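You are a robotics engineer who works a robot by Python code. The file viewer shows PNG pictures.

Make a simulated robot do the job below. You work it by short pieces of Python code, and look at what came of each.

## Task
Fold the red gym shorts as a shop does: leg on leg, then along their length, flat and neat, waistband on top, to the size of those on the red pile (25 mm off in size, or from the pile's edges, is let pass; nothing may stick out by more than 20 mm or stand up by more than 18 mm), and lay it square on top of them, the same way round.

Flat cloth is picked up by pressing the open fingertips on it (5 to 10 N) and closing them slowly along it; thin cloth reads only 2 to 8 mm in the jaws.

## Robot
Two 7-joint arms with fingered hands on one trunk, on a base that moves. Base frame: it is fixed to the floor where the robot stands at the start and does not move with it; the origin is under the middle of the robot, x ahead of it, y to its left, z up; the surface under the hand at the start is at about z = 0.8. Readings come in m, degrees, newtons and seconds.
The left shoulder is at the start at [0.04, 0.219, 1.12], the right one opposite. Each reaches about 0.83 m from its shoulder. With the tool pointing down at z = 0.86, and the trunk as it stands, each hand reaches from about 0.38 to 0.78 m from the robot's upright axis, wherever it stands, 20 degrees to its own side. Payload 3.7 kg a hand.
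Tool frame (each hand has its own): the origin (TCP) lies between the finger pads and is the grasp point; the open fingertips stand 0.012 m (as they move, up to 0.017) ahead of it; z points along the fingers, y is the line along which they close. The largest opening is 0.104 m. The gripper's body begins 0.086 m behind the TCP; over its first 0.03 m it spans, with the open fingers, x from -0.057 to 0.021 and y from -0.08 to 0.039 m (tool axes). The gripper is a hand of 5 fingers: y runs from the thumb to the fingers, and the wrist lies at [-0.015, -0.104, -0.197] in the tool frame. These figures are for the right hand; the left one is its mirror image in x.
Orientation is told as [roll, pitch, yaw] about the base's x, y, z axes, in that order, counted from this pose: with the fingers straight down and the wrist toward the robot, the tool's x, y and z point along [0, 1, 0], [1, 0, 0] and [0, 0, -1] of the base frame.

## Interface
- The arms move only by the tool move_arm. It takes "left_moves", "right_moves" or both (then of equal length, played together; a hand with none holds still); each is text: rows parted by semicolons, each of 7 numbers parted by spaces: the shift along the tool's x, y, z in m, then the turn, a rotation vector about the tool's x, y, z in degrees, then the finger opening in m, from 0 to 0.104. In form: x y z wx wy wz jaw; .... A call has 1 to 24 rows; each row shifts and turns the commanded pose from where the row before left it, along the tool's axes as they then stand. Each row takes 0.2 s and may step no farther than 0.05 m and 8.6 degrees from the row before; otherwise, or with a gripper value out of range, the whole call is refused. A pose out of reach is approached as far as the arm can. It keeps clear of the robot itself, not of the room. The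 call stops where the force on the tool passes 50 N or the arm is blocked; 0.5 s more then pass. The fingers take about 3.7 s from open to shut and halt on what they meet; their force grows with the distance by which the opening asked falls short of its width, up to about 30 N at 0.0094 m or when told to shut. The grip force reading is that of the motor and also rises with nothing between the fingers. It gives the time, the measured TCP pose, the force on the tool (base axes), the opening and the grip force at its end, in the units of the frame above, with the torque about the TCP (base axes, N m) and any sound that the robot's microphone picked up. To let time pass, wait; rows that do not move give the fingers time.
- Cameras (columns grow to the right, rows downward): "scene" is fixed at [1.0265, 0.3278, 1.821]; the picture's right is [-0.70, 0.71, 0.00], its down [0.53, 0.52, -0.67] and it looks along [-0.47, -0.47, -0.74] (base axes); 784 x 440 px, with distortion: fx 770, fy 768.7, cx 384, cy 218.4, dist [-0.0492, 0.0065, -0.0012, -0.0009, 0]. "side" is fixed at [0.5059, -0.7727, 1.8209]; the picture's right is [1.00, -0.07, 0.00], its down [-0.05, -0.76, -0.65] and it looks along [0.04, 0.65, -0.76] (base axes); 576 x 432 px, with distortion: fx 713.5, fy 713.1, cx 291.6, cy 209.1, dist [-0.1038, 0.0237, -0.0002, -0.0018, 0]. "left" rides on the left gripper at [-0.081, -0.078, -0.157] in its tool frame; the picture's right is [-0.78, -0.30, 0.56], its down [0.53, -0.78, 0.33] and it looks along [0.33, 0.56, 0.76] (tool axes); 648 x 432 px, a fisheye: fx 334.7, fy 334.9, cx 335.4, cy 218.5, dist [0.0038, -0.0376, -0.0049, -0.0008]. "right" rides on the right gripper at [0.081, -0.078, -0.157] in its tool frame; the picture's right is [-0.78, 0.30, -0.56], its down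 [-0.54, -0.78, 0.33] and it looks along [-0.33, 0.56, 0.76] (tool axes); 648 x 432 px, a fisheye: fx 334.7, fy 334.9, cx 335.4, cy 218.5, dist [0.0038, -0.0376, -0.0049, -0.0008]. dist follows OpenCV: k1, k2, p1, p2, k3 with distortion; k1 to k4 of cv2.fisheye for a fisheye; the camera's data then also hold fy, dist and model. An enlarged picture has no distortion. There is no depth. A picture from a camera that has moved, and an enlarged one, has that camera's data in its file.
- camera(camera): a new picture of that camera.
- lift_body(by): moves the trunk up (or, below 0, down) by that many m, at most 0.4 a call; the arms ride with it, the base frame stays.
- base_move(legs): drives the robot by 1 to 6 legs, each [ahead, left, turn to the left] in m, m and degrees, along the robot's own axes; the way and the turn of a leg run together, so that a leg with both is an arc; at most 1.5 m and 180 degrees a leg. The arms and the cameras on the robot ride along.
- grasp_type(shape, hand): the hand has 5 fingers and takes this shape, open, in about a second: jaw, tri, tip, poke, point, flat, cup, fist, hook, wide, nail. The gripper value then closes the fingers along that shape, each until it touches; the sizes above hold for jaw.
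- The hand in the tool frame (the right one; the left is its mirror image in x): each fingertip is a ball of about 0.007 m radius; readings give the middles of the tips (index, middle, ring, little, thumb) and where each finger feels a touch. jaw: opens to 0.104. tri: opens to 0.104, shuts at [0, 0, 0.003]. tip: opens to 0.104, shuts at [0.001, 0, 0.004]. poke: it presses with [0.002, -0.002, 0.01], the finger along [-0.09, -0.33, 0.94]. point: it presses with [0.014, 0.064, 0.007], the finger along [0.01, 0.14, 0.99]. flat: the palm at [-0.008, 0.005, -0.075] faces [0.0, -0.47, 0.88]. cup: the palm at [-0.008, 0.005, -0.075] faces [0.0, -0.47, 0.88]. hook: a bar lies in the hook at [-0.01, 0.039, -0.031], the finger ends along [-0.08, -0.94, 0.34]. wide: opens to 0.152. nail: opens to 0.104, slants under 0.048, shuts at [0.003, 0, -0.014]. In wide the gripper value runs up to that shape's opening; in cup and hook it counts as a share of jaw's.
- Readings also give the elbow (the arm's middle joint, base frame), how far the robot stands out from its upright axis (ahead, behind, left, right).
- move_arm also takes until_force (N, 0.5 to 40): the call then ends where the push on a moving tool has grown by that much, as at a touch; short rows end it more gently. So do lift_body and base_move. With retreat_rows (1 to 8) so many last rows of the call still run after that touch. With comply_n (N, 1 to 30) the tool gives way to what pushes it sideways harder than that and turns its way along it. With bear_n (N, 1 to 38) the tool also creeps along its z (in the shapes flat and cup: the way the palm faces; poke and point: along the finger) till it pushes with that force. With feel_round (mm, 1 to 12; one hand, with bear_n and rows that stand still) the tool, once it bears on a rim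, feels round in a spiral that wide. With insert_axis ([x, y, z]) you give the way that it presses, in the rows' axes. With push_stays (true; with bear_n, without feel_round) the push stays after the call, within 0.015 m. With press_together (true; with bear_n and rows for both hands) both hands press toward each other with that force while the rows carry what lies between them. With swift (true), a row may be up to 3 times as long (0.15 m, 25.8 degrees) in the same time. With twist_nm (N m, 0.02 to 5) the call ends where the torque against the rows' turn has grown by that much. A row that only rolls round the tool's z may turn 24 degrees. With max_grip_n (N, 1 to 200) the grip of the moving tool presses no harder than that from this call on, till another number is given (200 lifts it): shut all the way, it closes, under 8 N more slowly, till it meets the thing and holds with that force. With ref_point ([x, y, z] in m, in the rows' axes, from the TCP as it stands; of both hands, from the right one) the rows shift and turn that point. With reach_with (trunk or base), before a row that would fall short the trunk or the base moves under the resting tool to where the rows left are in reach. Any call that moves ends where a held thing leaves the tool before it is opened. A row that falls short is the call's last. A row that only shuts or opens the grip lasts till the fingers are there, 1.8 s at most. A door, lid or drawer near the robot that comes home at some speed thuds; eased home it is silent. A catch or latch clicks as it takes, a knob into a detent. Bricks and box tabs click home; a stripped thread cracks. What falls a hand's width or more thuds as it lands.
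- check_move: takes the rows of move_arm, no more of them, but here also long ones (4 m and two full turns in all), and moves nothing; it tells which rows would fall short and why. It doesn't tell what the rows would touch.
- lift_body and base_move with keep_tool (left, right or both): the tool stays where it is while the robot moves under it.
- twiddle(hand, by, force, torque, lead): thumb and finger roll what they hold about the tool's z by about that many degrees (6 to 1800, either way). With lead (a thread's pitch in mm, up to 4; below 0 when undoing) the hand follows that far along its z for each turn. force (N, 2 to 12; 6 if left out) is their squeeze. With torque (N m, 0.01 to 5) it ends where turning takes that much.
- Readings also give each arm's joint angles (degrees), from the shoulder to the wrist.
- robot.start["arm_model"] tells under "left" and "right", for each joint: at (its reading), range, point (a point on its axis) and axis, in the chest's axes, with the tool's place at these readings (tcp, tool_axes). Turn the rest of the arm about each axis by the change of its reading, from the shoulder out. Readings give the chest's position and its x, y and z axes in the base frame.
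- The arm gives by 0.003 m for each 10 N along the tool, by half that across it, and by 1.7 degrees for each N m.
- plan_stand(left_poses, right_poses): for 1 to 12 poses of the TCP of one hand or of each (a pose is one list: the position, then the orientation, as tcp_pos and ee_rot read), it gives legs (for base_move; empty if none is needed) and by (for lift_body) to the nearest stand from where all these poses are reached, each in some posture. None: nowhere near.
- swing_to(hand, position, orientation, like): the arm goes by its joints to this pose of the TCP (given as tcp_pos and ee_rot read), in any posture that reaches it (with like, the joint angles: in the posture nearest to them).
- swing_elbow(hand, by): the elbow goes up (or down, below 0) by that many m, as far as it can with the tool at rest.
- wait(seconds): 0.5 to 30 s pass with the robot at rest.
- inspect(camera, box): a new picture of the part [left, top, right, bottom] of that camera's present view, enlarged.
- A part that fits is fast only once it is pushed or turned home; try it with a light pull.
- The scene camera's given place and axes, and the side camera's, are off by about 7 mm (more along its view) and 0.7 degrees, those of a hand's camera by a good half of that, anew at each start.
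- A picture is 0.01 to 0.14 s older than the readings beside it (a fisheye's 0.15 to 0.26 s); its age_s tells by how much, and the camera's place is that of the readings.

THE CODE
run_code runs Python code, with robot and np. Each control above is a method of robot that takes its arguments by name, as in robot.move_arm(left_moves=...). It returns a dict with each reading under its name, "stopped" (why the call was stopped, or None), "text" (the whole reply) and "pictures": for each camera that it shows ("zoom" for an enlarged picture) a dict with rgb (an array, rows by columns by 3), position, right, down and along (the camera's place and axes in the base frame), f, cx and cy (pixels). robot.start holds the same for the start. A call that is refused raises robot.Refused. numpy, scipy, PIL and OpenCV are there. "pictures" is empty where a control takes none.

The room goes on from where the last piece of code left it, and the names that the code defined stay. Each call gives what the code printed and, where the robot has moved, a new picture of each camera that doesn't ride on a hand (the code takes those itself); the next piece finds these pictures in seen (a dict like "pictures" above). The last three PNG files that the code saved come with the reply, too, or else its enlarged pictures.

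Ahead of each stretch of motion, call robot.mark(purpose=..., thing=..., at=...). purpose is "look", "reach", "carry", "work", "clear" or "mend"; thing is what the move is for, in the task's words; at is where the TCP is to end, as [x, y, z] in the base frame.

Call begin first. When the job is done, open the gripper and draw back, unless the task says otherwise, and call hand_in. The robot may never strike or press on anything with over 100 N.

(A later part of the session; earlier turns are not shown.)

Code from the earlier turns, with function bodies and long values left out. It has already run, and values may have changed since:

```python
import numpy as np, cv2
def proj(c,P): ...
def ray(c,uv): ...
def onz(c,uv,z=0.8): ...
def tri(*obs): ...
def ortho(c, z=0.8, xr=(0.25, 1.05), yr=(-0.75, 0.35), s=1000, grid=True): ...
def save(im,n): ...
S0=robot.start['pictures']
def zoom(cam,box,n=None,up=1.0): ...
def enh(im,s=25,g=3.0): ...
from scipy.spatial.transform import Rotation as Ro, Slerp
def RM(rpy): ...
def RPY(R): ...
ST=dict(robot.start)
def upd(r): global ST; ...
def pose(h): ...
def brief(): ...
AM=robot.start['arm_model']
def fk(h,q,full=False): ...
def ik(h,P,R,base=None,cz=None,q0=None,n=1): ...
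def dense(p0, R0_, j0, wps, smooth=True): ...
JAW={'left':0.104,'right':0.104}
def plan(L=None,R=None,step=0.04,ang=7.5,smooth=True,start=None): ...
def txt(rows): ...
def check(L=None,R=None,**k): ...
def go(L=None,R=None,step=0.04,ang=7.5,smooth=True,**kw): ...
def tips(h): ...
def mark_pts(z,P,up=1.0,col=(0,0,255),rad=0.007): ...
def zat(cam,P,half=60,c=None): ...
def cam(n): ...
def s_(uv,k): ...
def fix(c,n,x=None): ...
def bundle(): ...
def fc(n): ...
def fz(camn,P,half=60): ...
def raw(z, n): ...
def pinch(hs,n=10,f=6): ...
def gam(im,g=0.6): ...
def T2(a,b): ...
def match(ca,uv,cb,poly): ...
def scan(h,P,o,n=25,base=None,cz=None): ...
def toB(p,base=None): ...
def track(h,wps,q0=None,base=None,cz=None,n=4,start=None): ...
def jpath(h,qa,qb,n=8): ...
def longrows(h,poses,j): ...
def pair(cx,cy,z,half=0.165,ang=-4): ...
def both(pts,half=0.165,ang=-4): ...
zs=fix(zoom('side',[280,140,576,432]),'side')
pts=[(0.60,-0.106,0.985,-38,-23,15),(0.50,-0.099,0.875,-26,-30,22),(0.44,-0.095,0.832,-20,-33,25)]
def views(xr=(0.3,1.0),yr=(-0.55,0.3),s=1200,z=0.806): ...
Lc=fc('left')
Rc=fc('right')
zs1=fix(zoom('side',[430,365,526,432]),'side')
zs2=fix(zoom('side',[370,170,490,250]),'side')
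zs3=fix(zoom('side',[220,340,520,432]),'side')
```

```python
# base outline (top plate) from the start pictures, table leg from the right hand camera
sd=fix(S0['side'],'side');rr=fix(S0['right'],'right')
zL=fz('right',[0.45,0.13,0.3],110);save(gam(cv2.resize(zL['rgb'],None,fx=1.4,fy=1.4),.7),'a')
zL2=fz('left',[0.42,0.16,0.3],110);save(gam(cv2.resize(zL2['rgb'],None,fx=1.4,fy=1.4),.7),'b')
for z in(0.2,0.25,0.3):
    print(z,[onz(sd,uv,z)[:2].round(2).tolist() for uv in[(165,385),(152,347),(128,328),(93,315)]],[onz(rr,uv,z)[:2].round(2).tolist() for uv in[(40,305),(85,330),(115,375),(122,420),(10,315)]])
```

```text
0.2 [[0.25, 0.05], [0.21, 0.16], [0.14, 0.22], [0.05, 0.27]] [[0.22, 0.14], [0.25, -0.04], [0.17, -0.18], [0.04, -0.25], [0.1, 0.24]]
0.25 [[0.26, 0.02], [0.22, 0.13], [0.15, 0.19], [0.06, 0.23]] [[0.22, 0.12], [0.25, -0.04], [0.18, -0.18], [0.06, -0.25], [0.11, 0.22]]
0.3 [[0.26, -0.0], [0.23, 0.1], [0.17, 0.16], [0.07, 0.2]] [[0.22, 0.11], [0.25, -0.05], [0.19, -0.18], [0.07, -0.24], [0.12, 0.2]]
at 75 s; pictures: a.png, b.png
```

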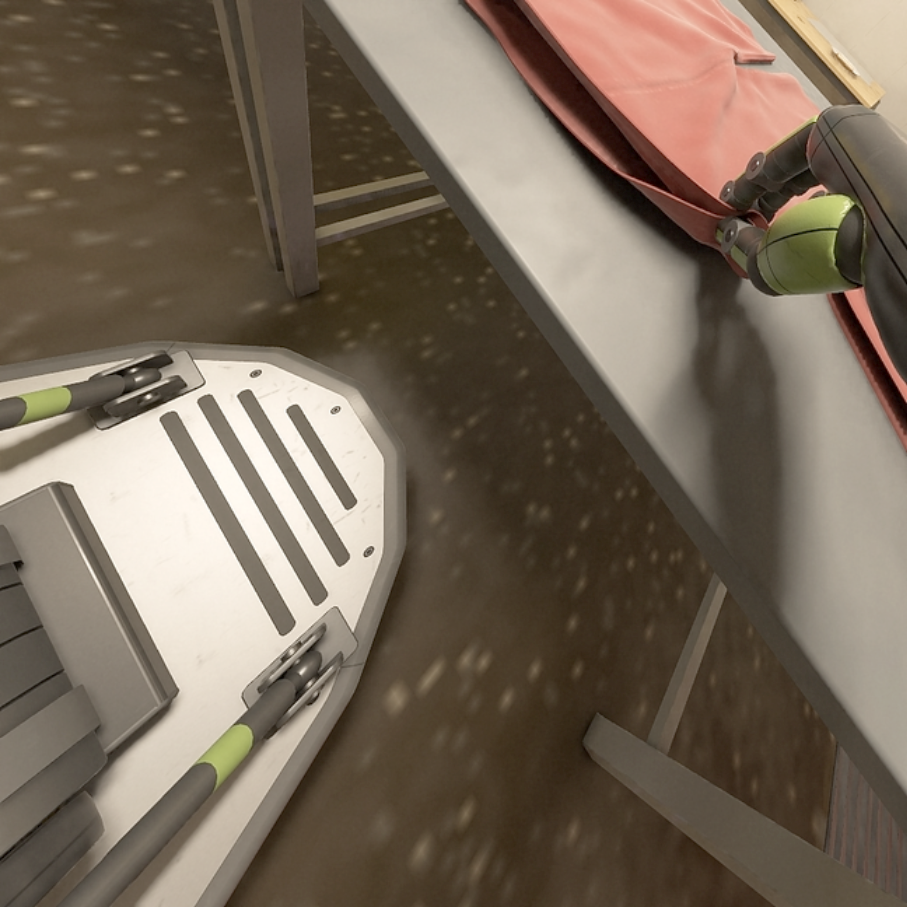

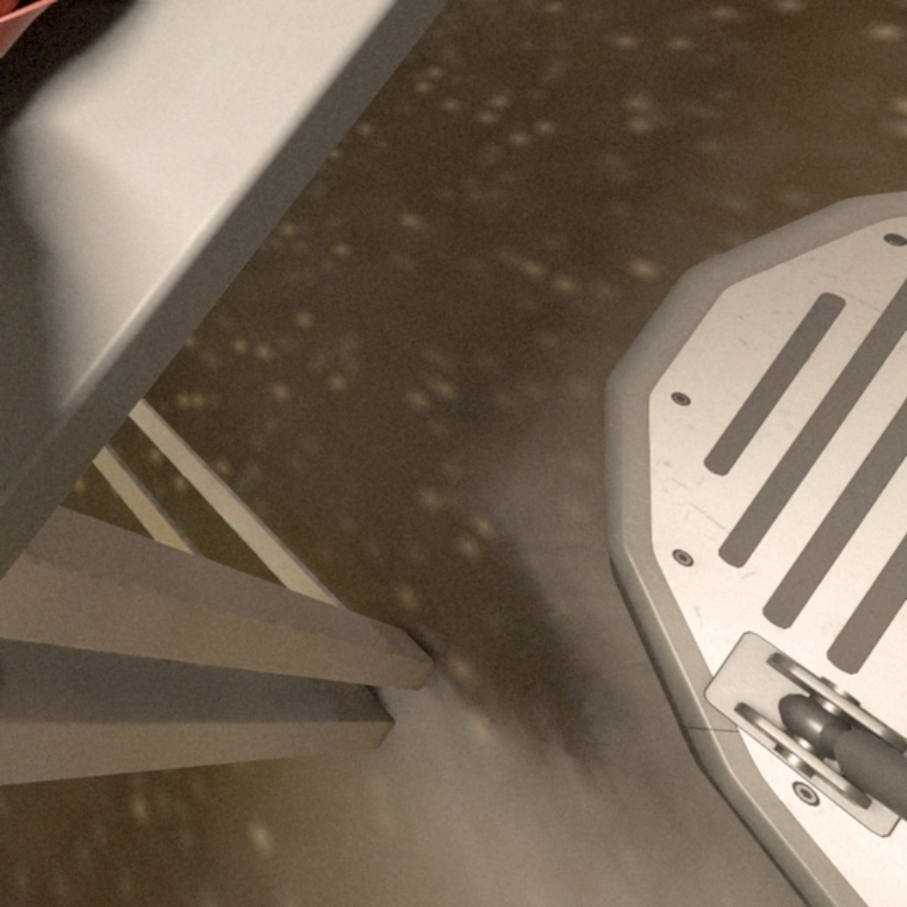

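```python
print('left leg',onz(zL,s_((297,297),1.4),0),onz(zL2,s_((433,660),1.4),0),onz(zL2,s_((423,688),1.4),0),'right leg',onz(zL,s_((585,742),1.4),0),onz(zL,s_((597,712),1.4),0))
LEGS=[np.array([0.42,0.125]),np.array([0.36,-0.72])]
# faster FK for the search
def rot(a,t):
    K=np.array([[0,-a[2],a[1]],[a[2],0,-a[0]],[-a[1],a[0],0]]);return np.eye(3)+np.sin(t)*K+(1-np.cos(t))*K@K
AX={h:np.array(AM[h]['axis'])/np.linalg.norm(AM[h]['axis'],axis=1)[:,None] for h in AM}
PX={h:np.array(AM[h]['point']) for h in AM}
def fkj(h,q):
    m=AM[h];R=np.eye(3);t=np.zeros(3);pts=[];ax=[]
    for i in range(7):
        a=AX[h][i];p=PX[h][i];pts.append(R@p+t);ax.append(R@a)
        Ri=rot(a,np.radians(q[i]-m['at'][i]));t=t+R@(p-Ri@p);R=R@Ri
    P=R@np.array(m['tcp'])+t;Rt=R@np.array(m['tool_axes']).T
    pts=np.array(pts);ax=np.array(ax)
    return P,Rt,pts,np.vstack([np.cross(ax,P-pts).T,ax.T*0.2])
QN={'left':np.array([60,35,-55,90,55,-55,20.]),'right':np.array([60,35,-60,90,55,-55,20.])}
def ik2(h,P,R,base,cz,q0=None):
    Rb=rot([0,0,1],np.radians(base[2]));Pc=Rb.T@(np.array(P)-[base[0],base[1],cz]);Rc=Rb.T@R
    rg=np.array(AM[h]['range']);lo,hi=rg[:,0]+4,rg[:,1]-4;lo[3]=12
    q=np.clip(QN[h].copy() if q0 is None else np.array(q0,float),lo,hi)
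    for it in range(60):
        p,r,pts,J=fkj(h,q);e=np.r_[Pc-p,Ro.from_matrix(Rc@r.T).as_rotvec()*0.2]
        if np.linalg.norm(e)<5e-4: break
        free=np.ones(7,bool)
        for k in range(2):
            Jf=J*free;dq=np.degrees(Jf.T@np.linalg.solve(Jf@Jf.T+4e-4*np.eye(6),e))
            free=~(((q<=lo+1e-6)&(dq<0))|((q>=hi-1e-6)&(dq>0)))&free
        q=np.clip(q+dq*min(1,20/max(1e-9,abs(dq).max())),lo,hi)
    sgn=1 if h=='left' else -1
    camp=p+r@np.array([-0.081*sgn,-0.078,-0.157])
    S=np.array([pts[3]+(pts[5]-pts[3])*t for t in(0,.33,.66,1)]+[pts[6],camp,p])
    d=np.maximum(np.abs(S-[0,0,-0.04])-[0.14,0.15,0.2],0);cl=np.linalg.norm(d,axis=1).min()
    return round(np.linalg.norm(e)*1000,1),q.round(0),round(cl,3)
def Rtilt(psi,al,be=0,h='left'):
    # al: lean about the closing axis (wrist toward the index side); be: pitch (fingers forward)
    s=1 if h=='left' else -1
    return RM([0,0,psi])@rot([0,1,0],np.radians(al*s))@rot([1,0,0],np.radians(-be))
print(Rtilt(-90,25).round(2),Rtilt(0,0,20).round(2))
for base in[(0.19,-0.13,-5),(0.2,-0.15,-10),(0.22,-0.13,-5)]:
  for cz in(1.05,1.12):
    print(base,cz,[ik2('left',P,Rtilt(-90,al),base,cz)[::2] for P,al in[([0.875,0.09,0.812],0),([0.875,0.09,0.812],15),([0.875,0.16,0.83],15),([0.875,0.16,0.83],25)]],
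      [ik2('right',P,Rtilt(ps,0,0,'right'),base,cz)[::2] for P,ps in[([0.812,-0.36,0.812],0),([0.85,-0.42,0.82],0),([0.85,-0.42,0.82],45),([0.85,-0.42,0.82],-30)]])
```

```text
left leg [0.40575899 0.14089178 0.        ] [0.40961629 0.14310461 0.        ] [0.40709533 0.16773693 0.        ] right leg [ 0.34048737 -0.74311941  0.        ] [ 0.3680862  -0.74088858  0.        ]
[[ 0.91  0.    0.42]
 [ 0.   -1.    0.  ]
 [ 0.42  0.   -0.91]] [[ 0.    0.94  0.34]
 [ 1.    0.    0.  ]
 [ 0.    0.34 -0.94]]
(0.19, -0.13, -5) 1.05 [(np.float64(28.2), np.float64(0.258)), (np.float64(0.4), np.float64(0.271)), (np.float64(4.8), np.float64(0.273)), (np.float64(0.1), np.float64(0.296))] [(np.float64(0.0), np.float64(0.27)), (np.float64(0.2), np.float64(0.272)), (np.float64(0.3), np.float64(0.261)), (np.float64(0.2), np.float64(0.257))]
(0.19, -0.13, -5) 1.12 [(np.float64(33.6), np.float64(0.253)), (np.float64(0.6), np.float64(0.254)), (np.float64(9.5), np.float64(0.269)), (np.float64(0.1), np.float64(0.286))] [(np.float64(0.1), np.float64(0.26)), (np.float64(0.2), np.float64(0.262)), (np.float64(0.4), np.float64(0.249)), (np.float64(0.2), np.float64(0.246))]
(0.2, -0.15, -10) 1.05 [(np.float64(12.7), np.float64(0.274)), (np.float64(0.3), np.float64(0.301)), (np.float64(0.4), np.float64(0.306)), (np.float64(0.1), np.float64(0.323))] [(np.float64(0.1), np.float64(0.251)), (np.float64(0.2), np.float64(0.254)), (np.float64(0.4), np.float64(0.244)), (np.float64(0.2), np.float64(0.24))]
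(0.2, -0.15, -10) 1.12 [(np.float64(18.3), np.float64(0.27)), (np.float64(0.1), np.float64(0.29)), (np.float64(0.2), np.float64(0.295)), (np.float64(0.2), np.float64(0.315))] [(np.float64(0.1), np.float64(0.24)), (np.float64(0.3), np.float64(0.244)), (np.float64(0.4), np.float64(0.23)), (np.float64(0.3), np.float64(0.228))]
(0.22, -0.13, -5) 1.05 [(np.float64(8.5), np.float64(0.259)), (np.float64(0.1), np.float64(0.288)), (np.float64(0.1), np.float64(0.296)), (np.float64(0.2), np.float64(0.311))] [(np.float64(0.0), np.float64(0.279)), (np.float64(0.1), np.float64(0.283)), (np.float64(0.1), np.float64(0.278)), (np.float64(0.1), np.float64(0.266))]
(0.22, -0.13, -5) 1.12 [(np.float64(14.2), np.float64(0.254)), (np.float64(0.4), np.float64(0.277)), (np.float64(0.3), np.float64(0.286)), (np.float64(0.4), np.float64(0.303))] [(np.float64(0.0), np.float64(0.269)), (np.float64(0.1), np.float64(0.273)), (np.float64(0.3), np.float64(0.268)), (np.float64(0.2), np.float64(0.255))]
at 75 s; pictures: none, as the robot has not moved
```

```python
O=np.array([0.42,-0.105,0.0]);eu=np.array([0.9976,-0.0698,0]);ev=np.array([0.0698,0.9976,0])
def arc(u,r,th,z0=0.815,k=0.9): t=np.radians(th);return O+eu*u+ev*r*np.cos(t)+[0,0,z0+k*r*np.sin(t)]
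ths=[0,20,45,70,90,110,135,160,180]
for base in[(0.19,-0.07,-5),(0.17,-0.04,0),(0.16,-0.02,-5),(0.2,-0.11,-5),(0.16,-0.3,-15),(0.16,-0.36,-10),(0.14,-0.4,-10),(0.16,-0.42,-5)]:
  for cz in(1.12,1.2):
    a1=[ik2('left',arc(0.43,0.29,t),Rtilt(-90+30*t/180,25),base,cz)[0] for t in ths]
    a2=[ik2('right',arc(0.04,0.18,t),Rtilt(80,0,0,'right'),base,cz,q0=[70,50,-80,120,80,-70,-40]) for t in ths]
    print(base,cz,'leg',round(np.hypot(base[0]-.407,base[1]-.142),3),'\n  far',[int(x) for x in a1],'near',[int(x[0]) for x in a2],[round(float(x[2]),2) for x in a2])
```

```text
(0.19, -0.07, -5) 1.12 leg 0.303 
  far [0, 0, 0, 0, 0, 0, 32, 82, 106] near [0, 0, 0, 0, 0, 0, 2, 0, 0] [0.04, 0.04, 0.04, 0.04, 0.04, 0.05, 0.08, 0.11, 0.12]
(0.19, -0.07, -5) 1.2 leg 0.303 
  far [0, 0, 0, 0, 0, 0, 31, 90, 120] near [0, 0, 0, 0, 0, 0, 0, 0, 0] [0.04, 0.04, 0.04, 0.04, 0.04, 0.05, 0.08, 0.11, 0.12]
(0.17, -0.04, 0) 1.12 leg 0.299 
  far [0, 0, 0, 0, 0, 28, 85, 143, 167] near [0, 0, 0, 0, 0, 0, 0, 0, 0] [0.07, 0.07, 0.07, 0.06, 0.06, 0.07, 0.12, 0.16, 0.17]
(0.17, -0.04, 0) 1.2 leg 0.299 
  far [13, 0, 0, 0, 0, 22, 86, 147, 179] near [0, 0, 0, 0, 0, 0, 0, 0, 0] [0.07, 0.07, 0.07, 0.06, 0.06, 0.07, 0.12, 0.16, 0.17]
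(0.16, -0.02, -5) 1.12 leg 0.295 
  far [0, 0, 0, 0, 0, 26, 80, 131, 157] near [0, 0, 0, 0, 0, 0, 0, 0, 0] [0.08, 0.08, 0.08, 0.08, 0.08, 0.09, 0.14, 0.17, 0.18]
(0.16, -0.02, -5) 1.2 leg 0.295 
  far [5, 0, 0, 0, 0, 19, 79, 140, 171] near [0, 0, 0, 0, 0, 0, 0, 0, 0] [0.08, 0.08, 0.08, 0.08, 0.08, 0.09, 0.14, 0.17, 0.18]
(0.2, -0.11, -5) 1.12 leg 0.326 
  far [0, 0, 0, 0, 0, 0, 5, 50, 74] near [0, 0, 0, 0, 0, 2, 12, 6, 0] [0.03, 0.03, 0.03, 0.03, 0.03, 0.04, 0.06, 0.08, 0.08]
(0.2, -0.11, -5) 1.2 leg 0.326 
  far [0, 0, 0, 0, 0, 0, 3, 56, 87] near [0, 0, 0, 0, 0, 3, 4, 0, 0] [0.03, 0.03, 0.03, 0.03, 0.03, 0.04, 0.05, 0.07, 0.08]
(0.16, -0.3, -15) 1.12 leg 0.506 
  far [34, 15, 0, 0, 0, 0, 0, 0, 0] near [175, 171, 112, 38, 0, 0, 0, 0, 0] [0.09, 0.12, 0.11, 0.08, 0.04, 0.04, 0.05, 0.06, 0.06]
(0.16, -0.3, -15) 1.2 leg 0.506 
  far [48, 21, 0, 0, 0, 0, 0, 0, 0] near [169, 168, 121, 39, 0, 0, 0, 0, 0] [0.07, 0.09, 0.1, 0.07, 0.04, 0.04, 0.05, 0.06, 0.06]
(0.16, -0.36, -10) 1.12 leg 0.559 
  far [64, 45, 13, 0, 0, 0, 0, 0, 0] near [214, 209, 163, 73, 2, 0, 0, 0, 0] [0.12, 0.14, 0.15, 0.11, 0.08, 0.04, 0.04, 0.05, 0.05]
(0.16, -0.36, -10) 1.2 leg 0.559 
  far [78, 51, 11, 0, 0, 0, 0, 0, 0] near [196, 203, 160, 86, 3, 0, 0, 0, 0] [0.07, 0.11, 0.13, 0.11, 0.07, 0.04, 0.04, 0.05, 0.05]
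(0.14, -0.4, -10) 1.12 leg 0.604 
  far [92, 72, 39, 2, 0, 0, 0, 0, 0] near [256, 251, 206, 132, 57, 0, 0, 0, 0] [0.13, 0.16, 0.17, 0.15, 0.11, 0.07, 0.06, 0.06, 0.06]
(0.14, -0.4, -10) 1.2 leg 0.604 
  far [105, 78, 37, 0, 0, 0, 0, 0, 0] near [248, 244, 205, 134, 61, 0, 0, 0, 0] [0.12, 0.12, 0.15, 0.14, 0.12, 0.07, 0.06, 0.06, 0.06]
(0.16, -0.42, -5) 1.12 leg 0.614 
  far [97, 77, 43, 5, 0, 0, 0, 0, 0] near [248, 242, 198, 124, 51, 0, 0, 0, 0] [0.15, 0.17, 0.18, 0.15, 0.12, 0.07, 0.05, 0.05, 0.05]
(0.16, -0.42, -5) 1.2 leg 0.614 
  far [111, 83, 41, 0, 0, 0, 0, 0, 0] near [243, 235, 195, 126, 55, 0, 0, 0, 0] [0.12, 0.14, 0.16, 0.15, 0.11, 0.07, 0.05, 0.05, 0.05]
at 75 s; pictures: none, as the robot has not moved
```

```python
robot.mark(purpose='clear',thing='waistband of the red gym shorts',at=[0.44,0.085,0.87])
pl,pr=pose('left')[0],pose('right')[0]
r=go(L=[(pl+[-0.002,0.002,-0.004],None,0.035)],R=[(pr+[-0.002,-0.002,-0.004],None,0.035)],step=0.0008)
r=go(L=[(pl+[-0.02,0.015,0.006],None,0.04),(pl+[-0.01,0.02,0.06],None,0.04)],R=[(pr+[-0.02,-0.015,0.006],None,0.04),(pr+[-0.01,-0.02,0.06],None,0.04)],step=0.015)
brief();views()
```

```text
t 80.4 stopped: None base [0.1137, -0.1299, -5.3] chest [0.1141, -0.1304, 1.2091]
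left [0.4418, 0.0911, 0.8926] [0.5, -19.6, -32.9] F [0.0, -0.3, -0.6] w 0.0388 g 0.1 q [-59.7, 68.1, 18.5, 141.4, 13.1, -22.4, 40.9]
right [0.4116, -0.282, 0.875] [0.3, -19.8, 25.2] F [0.2, 0.3, 1.1] w 0.0396 g 0.0 q [67.1, 62.6, -124.1, 143.9, -25.1, -58.0, 93.4]
at 81 s; pictures: scene, side, a.png, b.png
```

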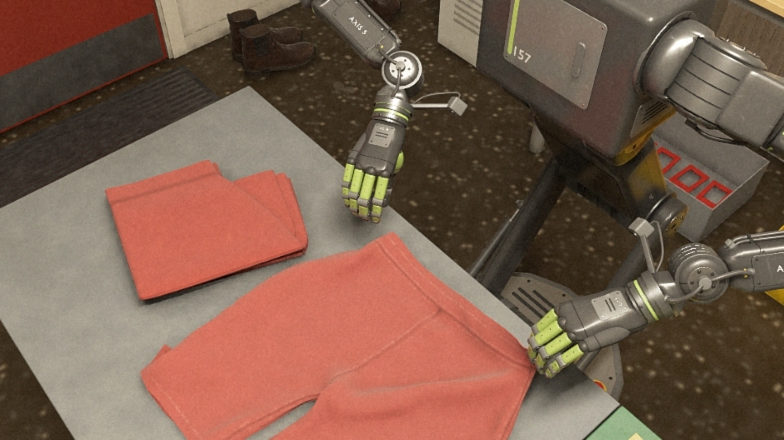

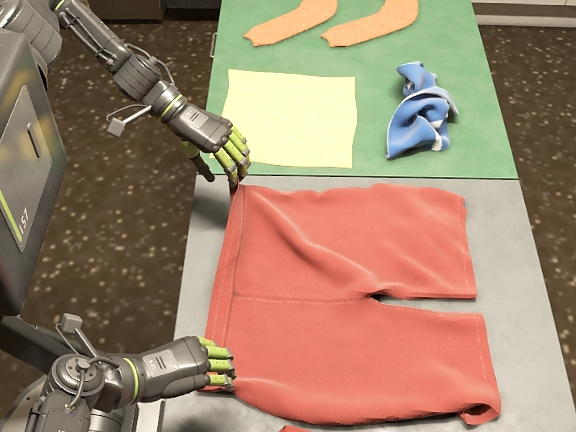

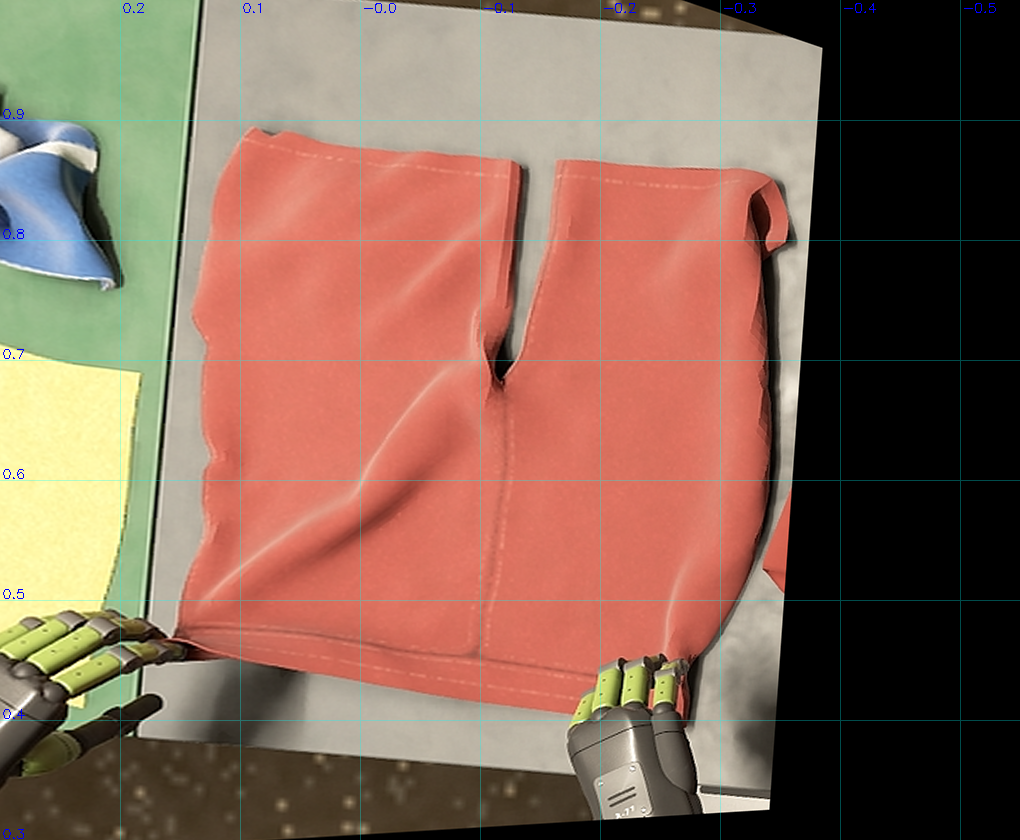

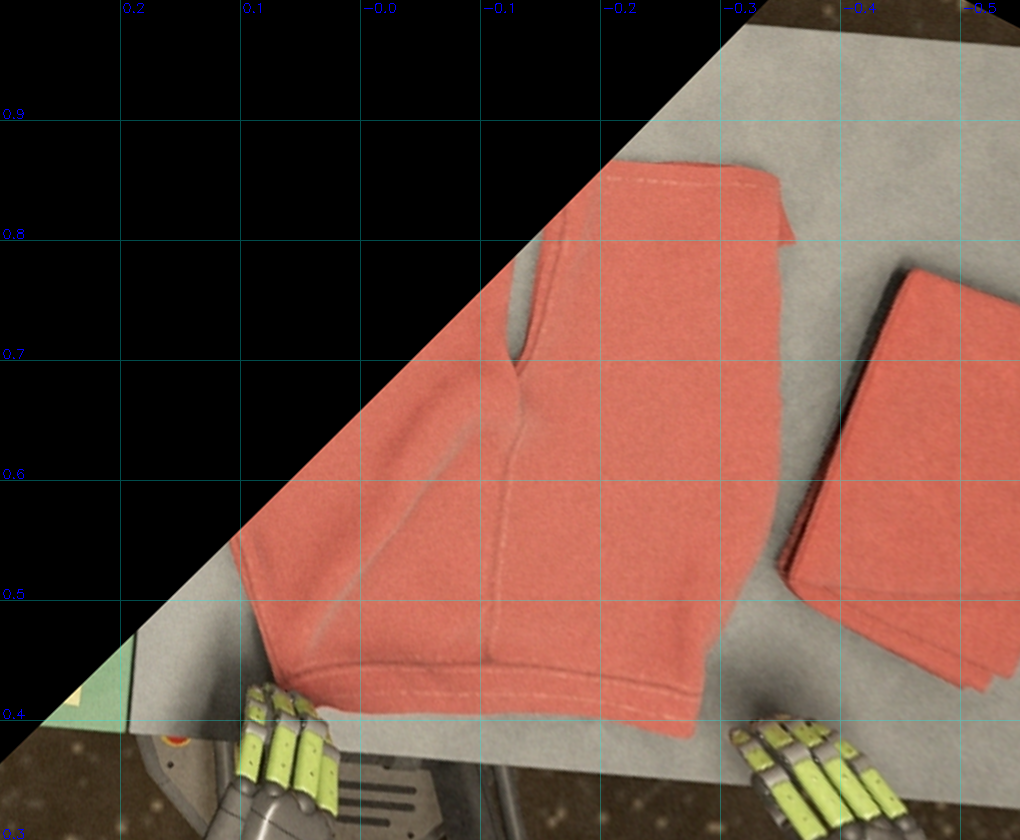

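```python
zl=fz('left',pose('left')[0]+[0.02,0,-0.01],80);save(gam(mark_pts(zl,tips('left'),1.5),.7),'a')
zs=fz('side',pose('left')[0]+[0.02,0,-0.01],45);save(gam(mark_pts(zs,tips('left'),1.8),.7),'b')
zc_=fz('scene',pose('left')[0]+[0.02,0,-0.01],50);save(gam(cv2.resize(zc_['rgb'],None,fx=1.5,fy=1.5),.8),'c')
print(ST['left_fingertips'])
```

```text
[[-0.0066, 0.0256, 0.0037], [0.0105, 0.0275, 0.0041], [0.0279, 0.0279, -0.0002], [0.0431, 0.0287, -0.0117], [0.0007, -0.0284, 0.0026]]
at 81 s; pictures: a.png, b.png, c.png
```

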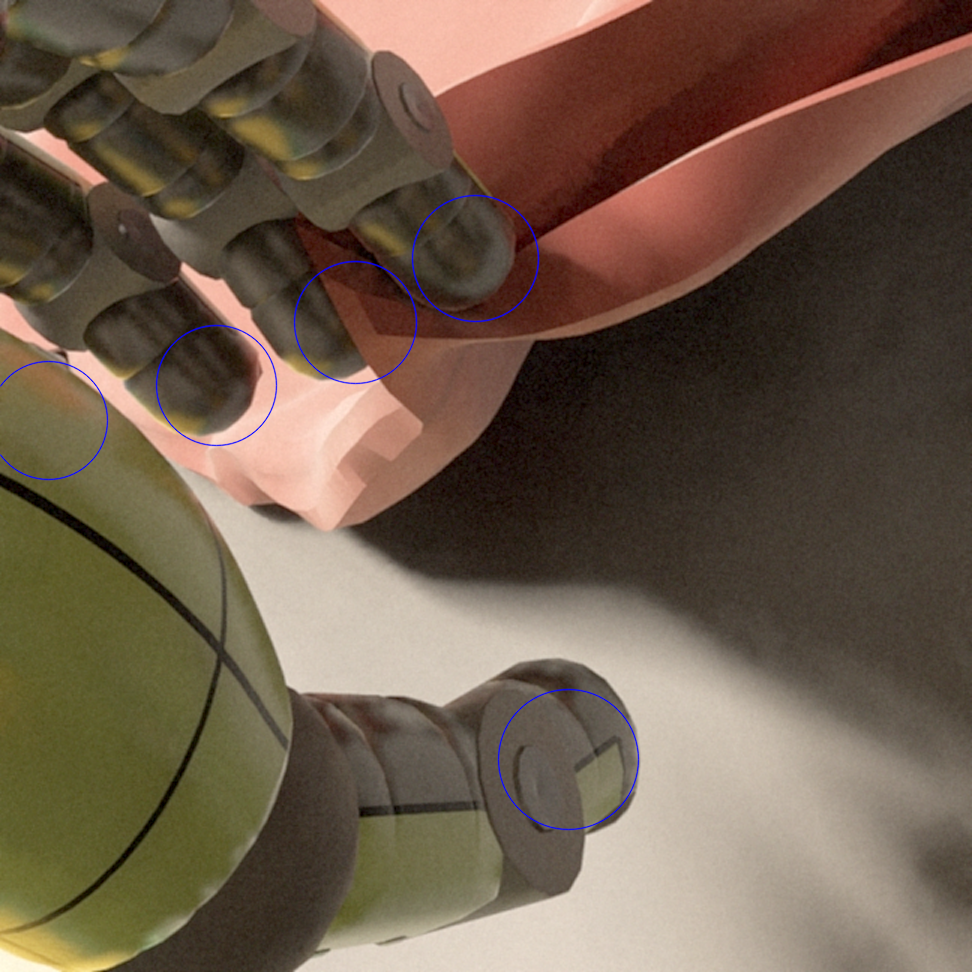

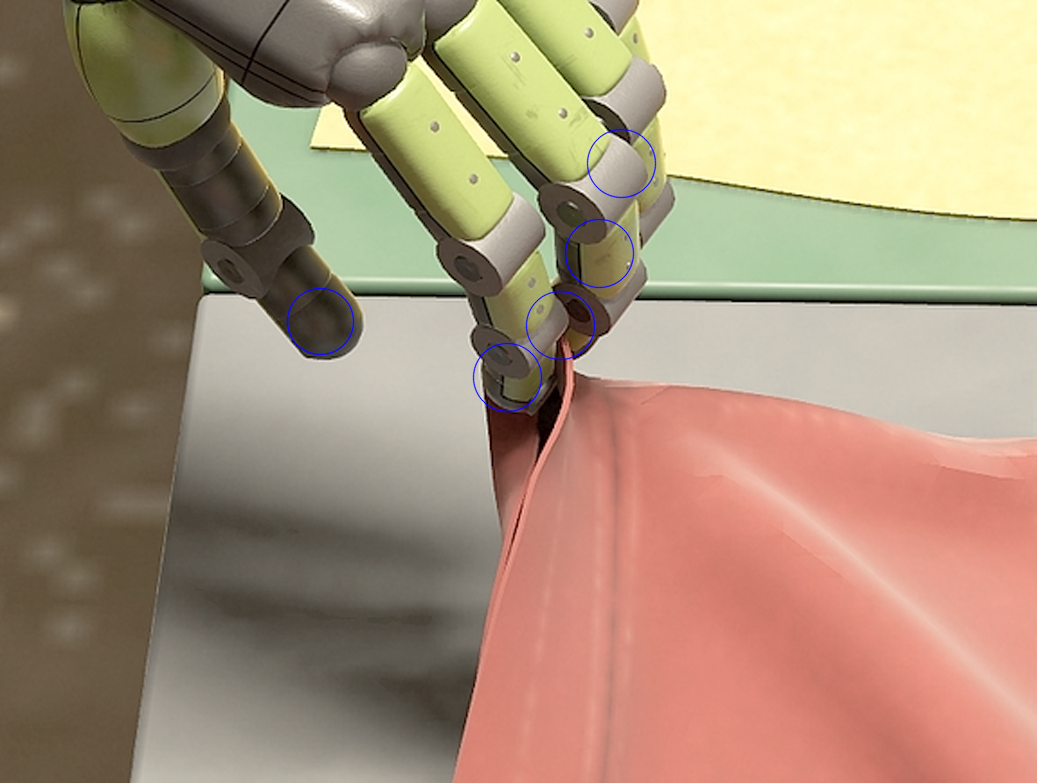

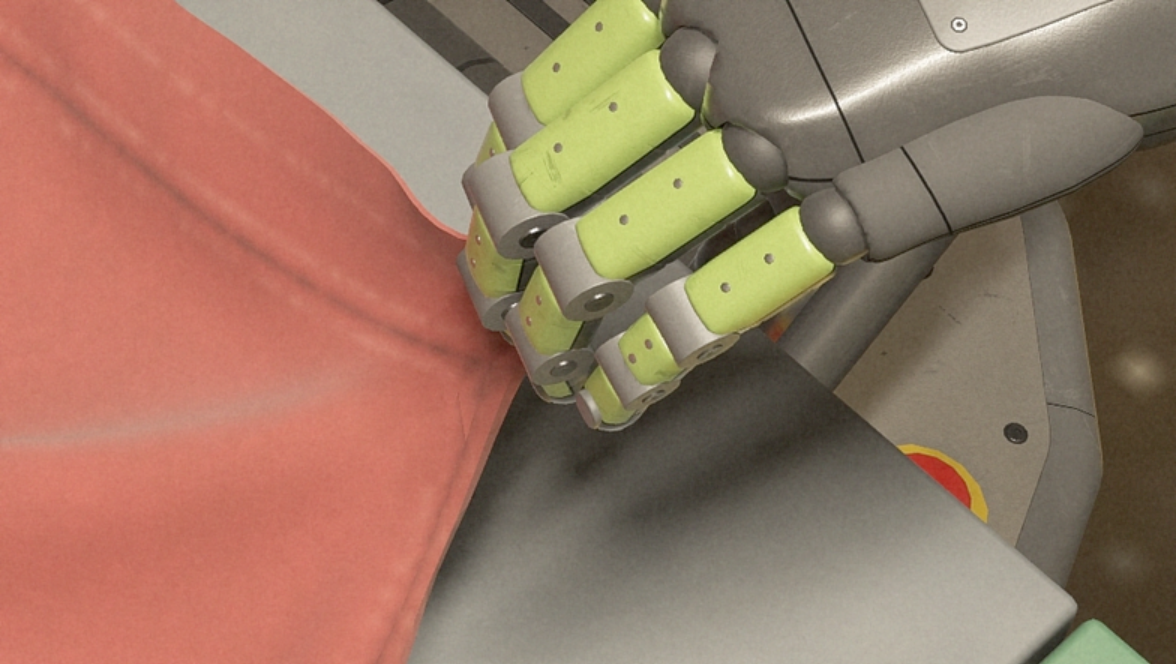

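```python
robot.mark(purpose='mend',thing='waistband caught between the left fingers',at=[0.418,0.103,0.848])
r=go(L=[([0.418,0.103,0.848],[0,-14,-33],0.04)],step=0.015);brief()
r=upd(robot.grasp_type(shape='point',hand='left'));brief();print(ST['left_fingertips'])
zl=fz('left',pose('left')[0]+[0.02,0,-0.01],130);save(gam(mark_pts(zl,tips('left'),1.5),.7),'a')
zs=fz('side',pose('left')[0]+[0.04,0,-0.01],60);save(gam(mark_pts(zs,tips('left'),1.8),.7),'b')
```

```text
t 81.8 stopped: None base [0.1137, -0.1299, -5.3] chest [0.114, -0.1303, 1.2091]
left [0.4174, 0.1029, 0.8477] [0.0, -14.0, -33.2] F [0.3, 0.2, -0.2] w 0.039 g 0.0 q [-58.9, 67.9, 11.5, 137.6, 11.5, -21.9, 39.2]
right [0.4118, -0.2817, 0.8744] [0.3, -19.8, 25.4] F [0.4, 0.0, 1.2] w 0.0396 g 0.0 q [67.2, 62.6, -124.1, 143.7, -25.0, -57.7, 93.4]
t 83.4 stopped: None base [0.1136, -0.1299, -5.3] chest [0.1139, -0.1302, 1.2091]
left [0.4175, 0.1032, 0.848] [-0.1, -14.0, -33.1] F [-0.2, 0.5, 0.1] w 0.096 g 0.0 q [-59.1, 67.9, 11.7, 137.6, 11.6, -21.8, 39.2]
right [0.4117, -0.2817, 0.8745] [0.3, -19.8, 25.4] F [0.4, -0.1, 1.1] w 0.0396 g 0.1 q [67.2, 62.6, -124.1, 143.7, -25.0, -57.7, 93.4]
[[-0.0141, 0.0636, -0.0013], [0.0104, -0.0078, -0.0516], [0.0248, -0.0091, -0.0586], [0.0369, -0.0104, -0.0615], [-0.0181, 0.0328, -0.0268]]
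at 83 s; pictures: scene, side, a.png, b.png
```

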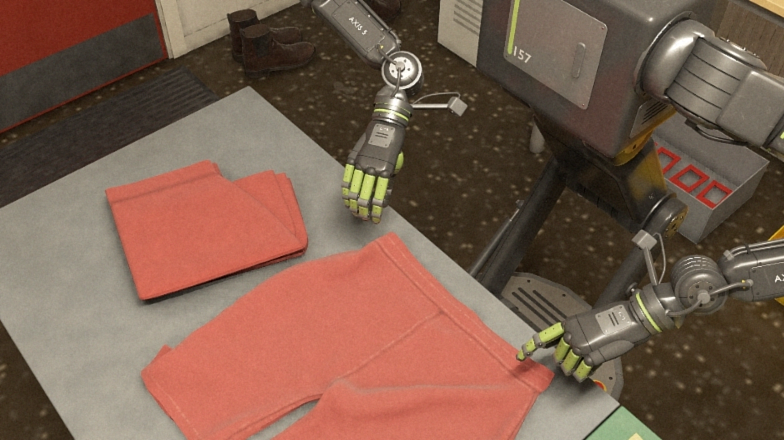

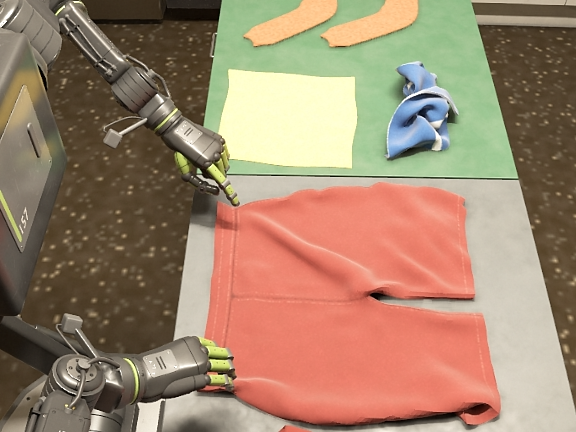

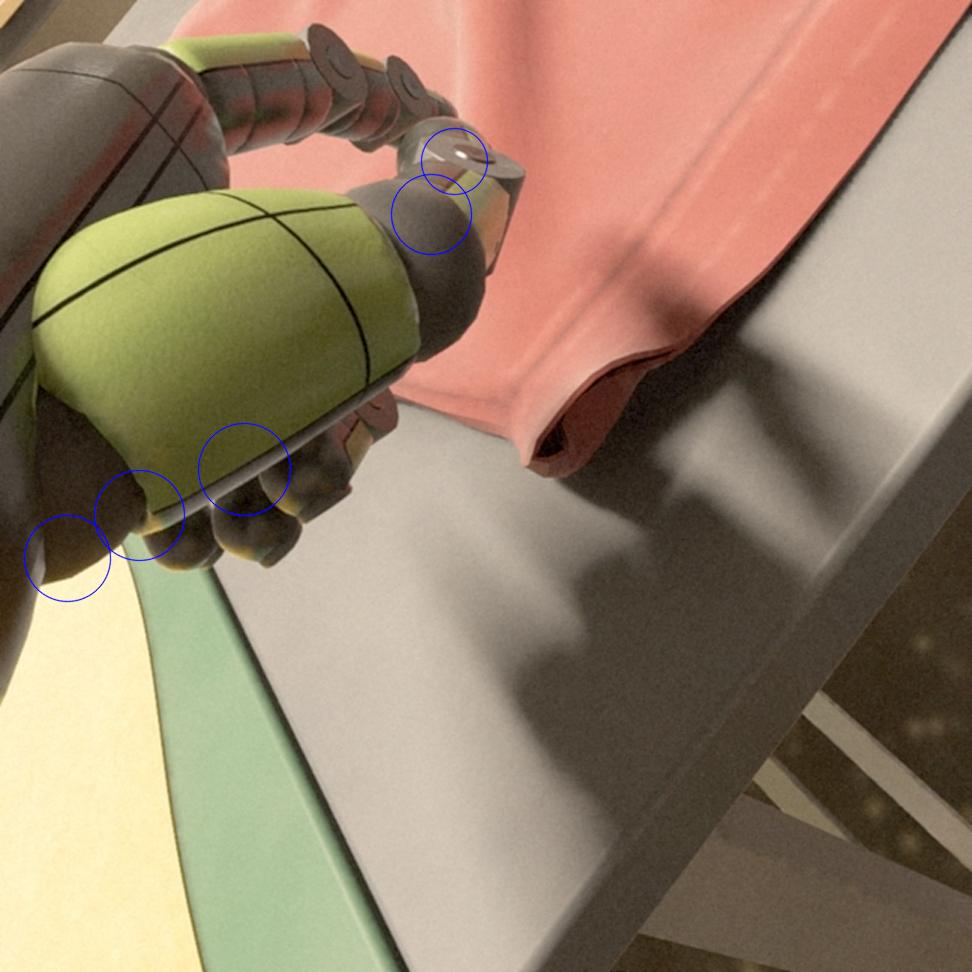

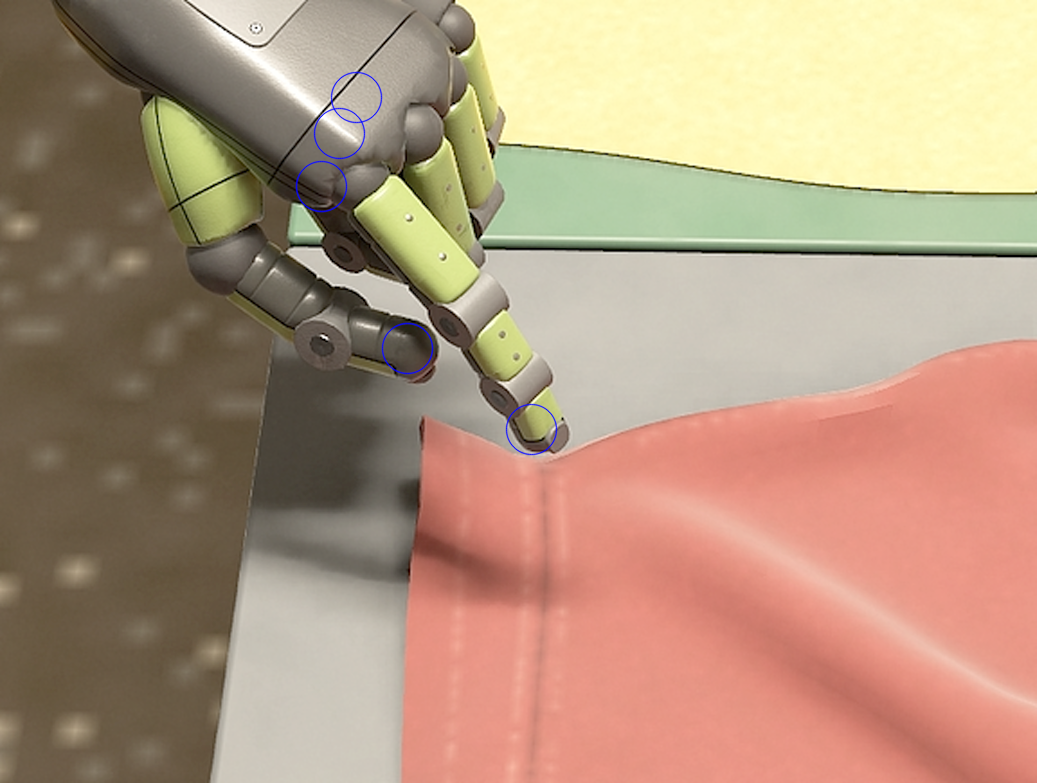

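```python
robot.mark(purpose='reach',thing='hem corners of the red gym shorts',at=[0.87,0.10,0.815])
JAW['left']=0.096;JAW['right']=0.04
LW=[([0.52,0.11,0.92],[0,-12,-45],None),([0.775,0.095,0.93],Rtilt(-85,20),None)]
RW=[([0.50,-0.31,0.92],[0,-12,20],None),([0.72,-0.37,0.93],[0,0,5],None)]
rc=check(L=LW,R=RW)
if 'every row' in rc['text']:
    r=go(L=LW,R=RW,step=0.04,ang=7)
    r=upd(robot.grasp_type(shape='jaw',hand='left'));JAW['left']=0.104
    r=upd(robot.base_move(legs=[[0.086,0.016,0]]));brief()
    zl=fz('left',[0.87,0.10,0.81],110);save(gam(cv2.resize(zl['rgb'],None,fx=1.5,fy=1.5),.9),'a')
    zr=fz('right',[0.82,-0.35,0.81],110);save(gam(cv2.resize(zr['rgb'],None,fx=1.5,fy=1.5),.9),'b')
```

```text
10 rows: every row is in reach
left fingertips at the last pose, as now bent (base frame): [[0.767, 0.03, 0.926], [0.766, 0.102, 0.982], [0.778, 0.104, 0.993], [0.788, 0.107, 1.0], [0.752, 0.059, 0.949]]
right fingertips at the last pose, as now bent (base frame): [[0.747, -0.362, 0.925], [0.748, -0.379, 0.925], [0.75, -0.395, 0.929], [0.754, -0.411, 0.941], [0.692, -0.373, 0.926]]
t 89.8 stopped: None base [0.1993, -0.1213, -5.5] chest [0.206, -0.1221, 1.2092]
left [0.8637, 0.1029, 0.9286] [20.0, -0.1, -85.0] F [-0.5, -0.1, 0.2] w 0.0976 g 0.0 q [56.8, 33.8, -33.3, 57.3, 78.8, -74.8, -82.9]
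right [0.8083, -0.3619, 0.9288] [0.0, 0.3, 5.0] F [0.4, 0.5, 0.1] w 0.0398 g 0.0 q [98.9, 34.7, -120.2, 81.3, 70.8, -38.4, 51.9]
at 91 s; pictures: scene, side, a.png, b.png
```

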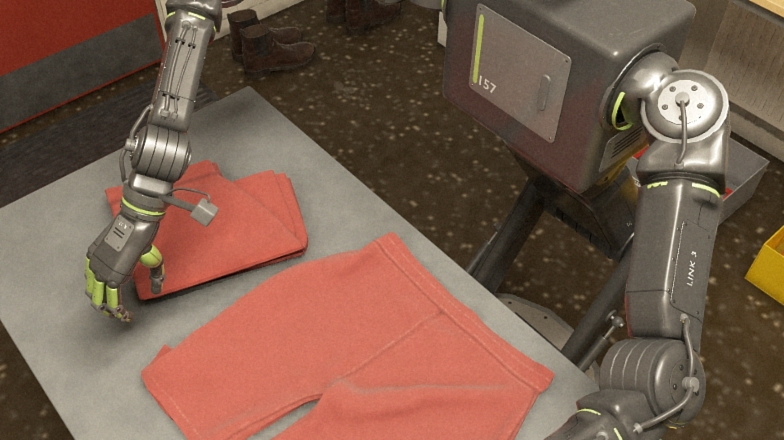

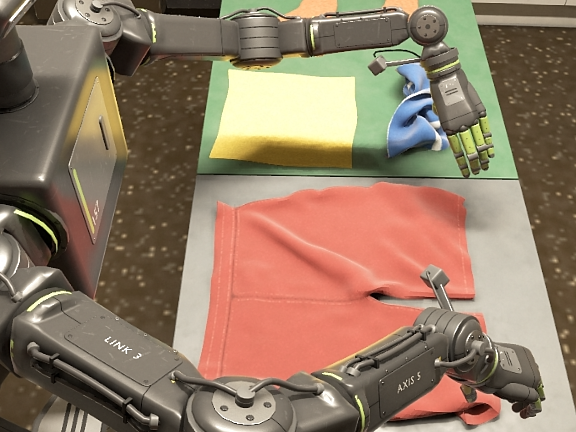

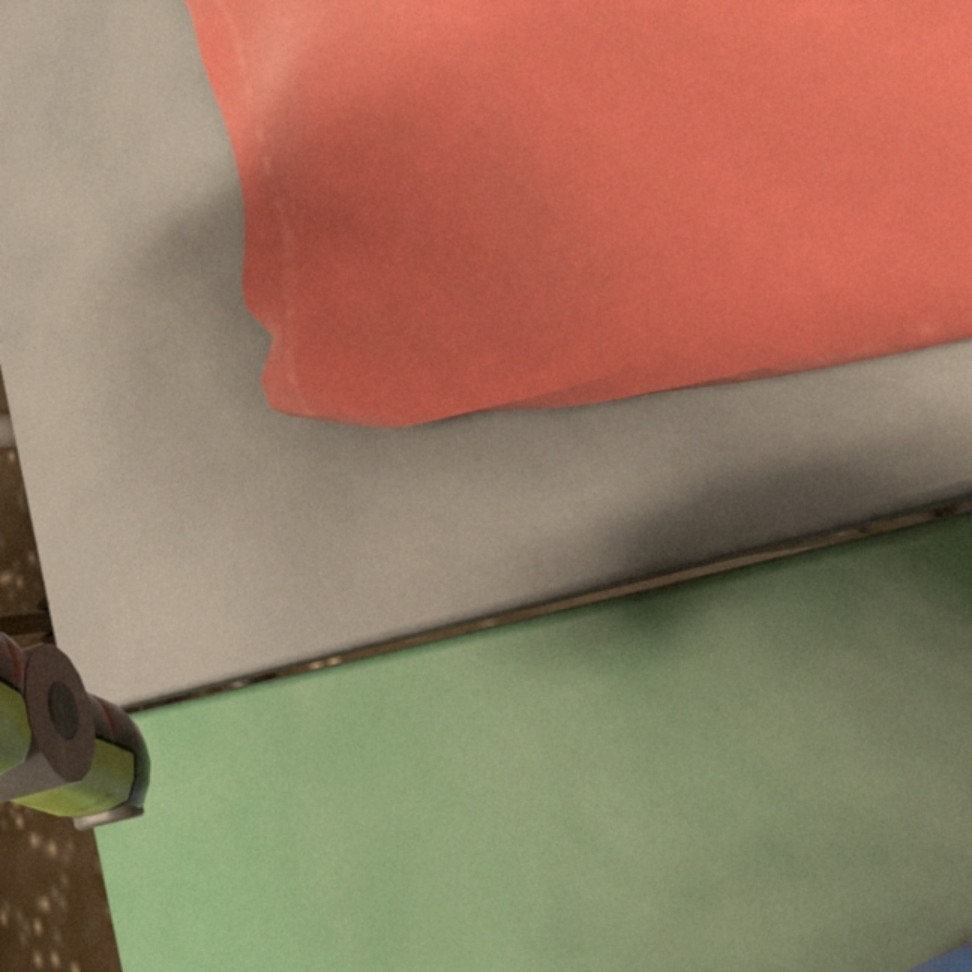

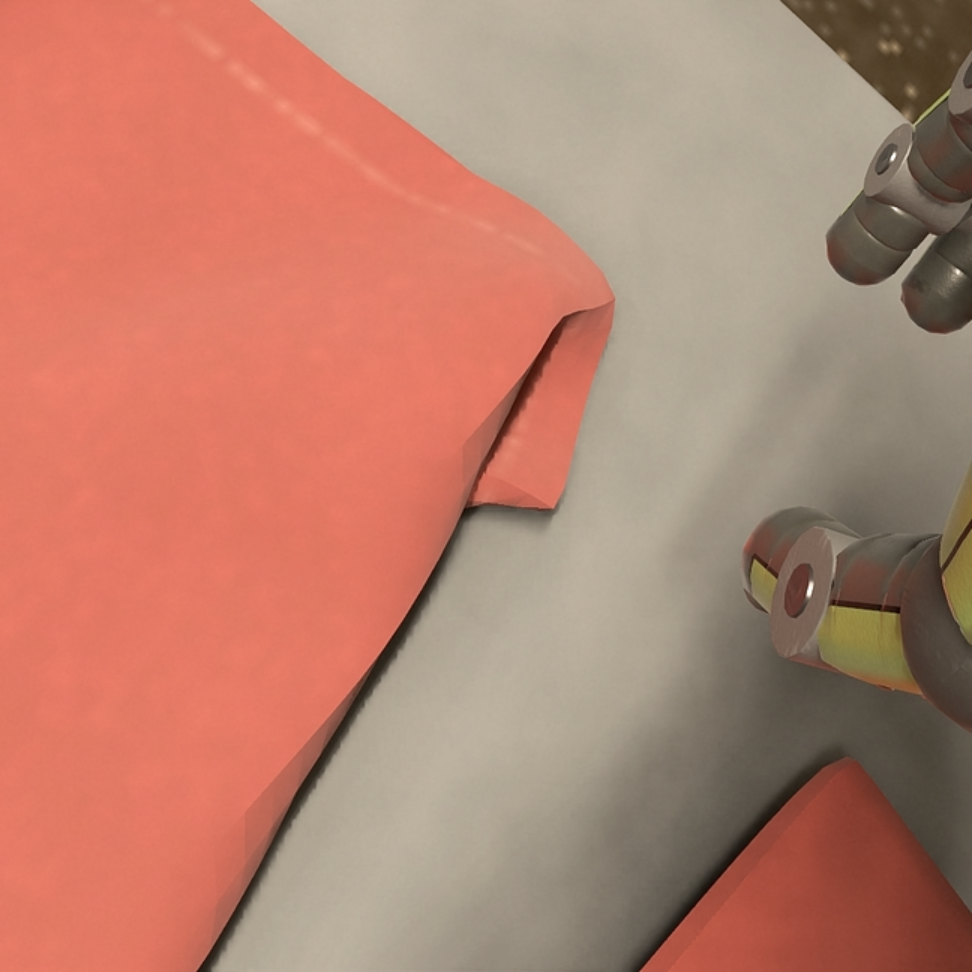

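```python
print('right tab corner',tri((zr,s_((555,510),1.5)),(zs1,s_((463,729),2))))
print('right bend',tri((zr,s_((614,299),1.5)),(zs1,s_((846,623),2))))
print('roll top',tri((zr,s_((563,317),1.5)),(zs1,s_((665,500),2))))
print('roll',tri((zr,s_((463,445),1.5)),(zs1,s_((425,491),2))))
print('tab side',tri((zr,s_((497,484),1.5)),(zs1,s_((425,606),2))))
print('left corner',tri((zl,s_((268,402),1.5)),(zs2,s_((911,325),2))),tri((zl,s_((272,338),1.5)),(zs2,s_((887,383),2))))
for uv in[(268,402),(400,427),(550,407),(750,378),(950,343),(245,295)]: print(onz(zl,s_(uv,1.5),0.808).round(3))
```

```text
right tab corner (array([ 0.7985, -0.358 ,  0.8137]), array([0.0005, 0.0005]))
right bend (array([ 0.8534, -0.3448,  0.8071]), array([0.0003, 0.0003]))
roll top (array([ 0.8312, -0.3334,  0.8245]), array([0.0022, 0.0022]))
roll (array([ 0.7976, -0.3303,  0.8234]), array([0.0011, 0.0011]))
tab side (array([ 0.7962, -0.3427,  0.8165]), array([0.0009, 0.0009]))
left corner (array([0.8935, 0.085 , 0.8102]), array([0.0002, 0.0002])) (array([0.8852, 0.0704, 0.8099]), array([0.0004, 0.0004]))
[0.895 0.084 0.808]
[0.862 0.106 0.808]
[0.827 0.117 0.808]
[0.79  0.128 0.808]
[0.761 0.136 0.808]
[0.889 0.055 0.808]
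at 91 s; pictures: none, as the robot has not moved
```

```python
GL=np.array([0.866,0.092,0.812]);GR=np.array([0.808,-0.350,0.812])
for al in(8,12,16,20):
    print(al,robot.check_move(left_moves=longrows('left',[(GL,Rtilt(-88,al,7)),([0.875,0.16,0.835],Rtilt(-85,28,7))],0.04))['text'].split('\n')[0][:200])
print(robot.check_move(right_moves=longrows('right',[(GR,[0,0,10]),([0.84,-0.39,0.86],[0,-5,-10]),([0.85,-0.425,0.825],[0,-10,-25])],0.04))['text'])
```

```text
8 left hand would fall short: row 1, 2 (row 1: the arm is stretched; short by 0.035 m and 4.0 degrees; another posture of the arm reaches the last pose; with reach_with the robot looks for a place from 
12 left hand would fall short: row 1 (row 1: the arm is stretched; short by 0.022 m and 2.0 degrees; another posture of the arm reaches the last pose; with reach_with the robot looks for a place from whi
16 left hand would fall short: row 1 (row 1: the arm is stretched; short by 0.008 m and 1.0 degrees; another posture of the arm reaches the last pose; with reach_with the robot looks for a place from whi
20 every row is in reach
every row is in reach
right fingertips at the last pose, as now bent (base frame): [[0.876, -0.431, 0.826], [0.869, -0.446, 0.826], [0.863, -0.461, 0.831], [0.856, -0.475, 0.843], [0.825, -0.413, 0.818]]
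at 93 s; pictures: scene, side
```

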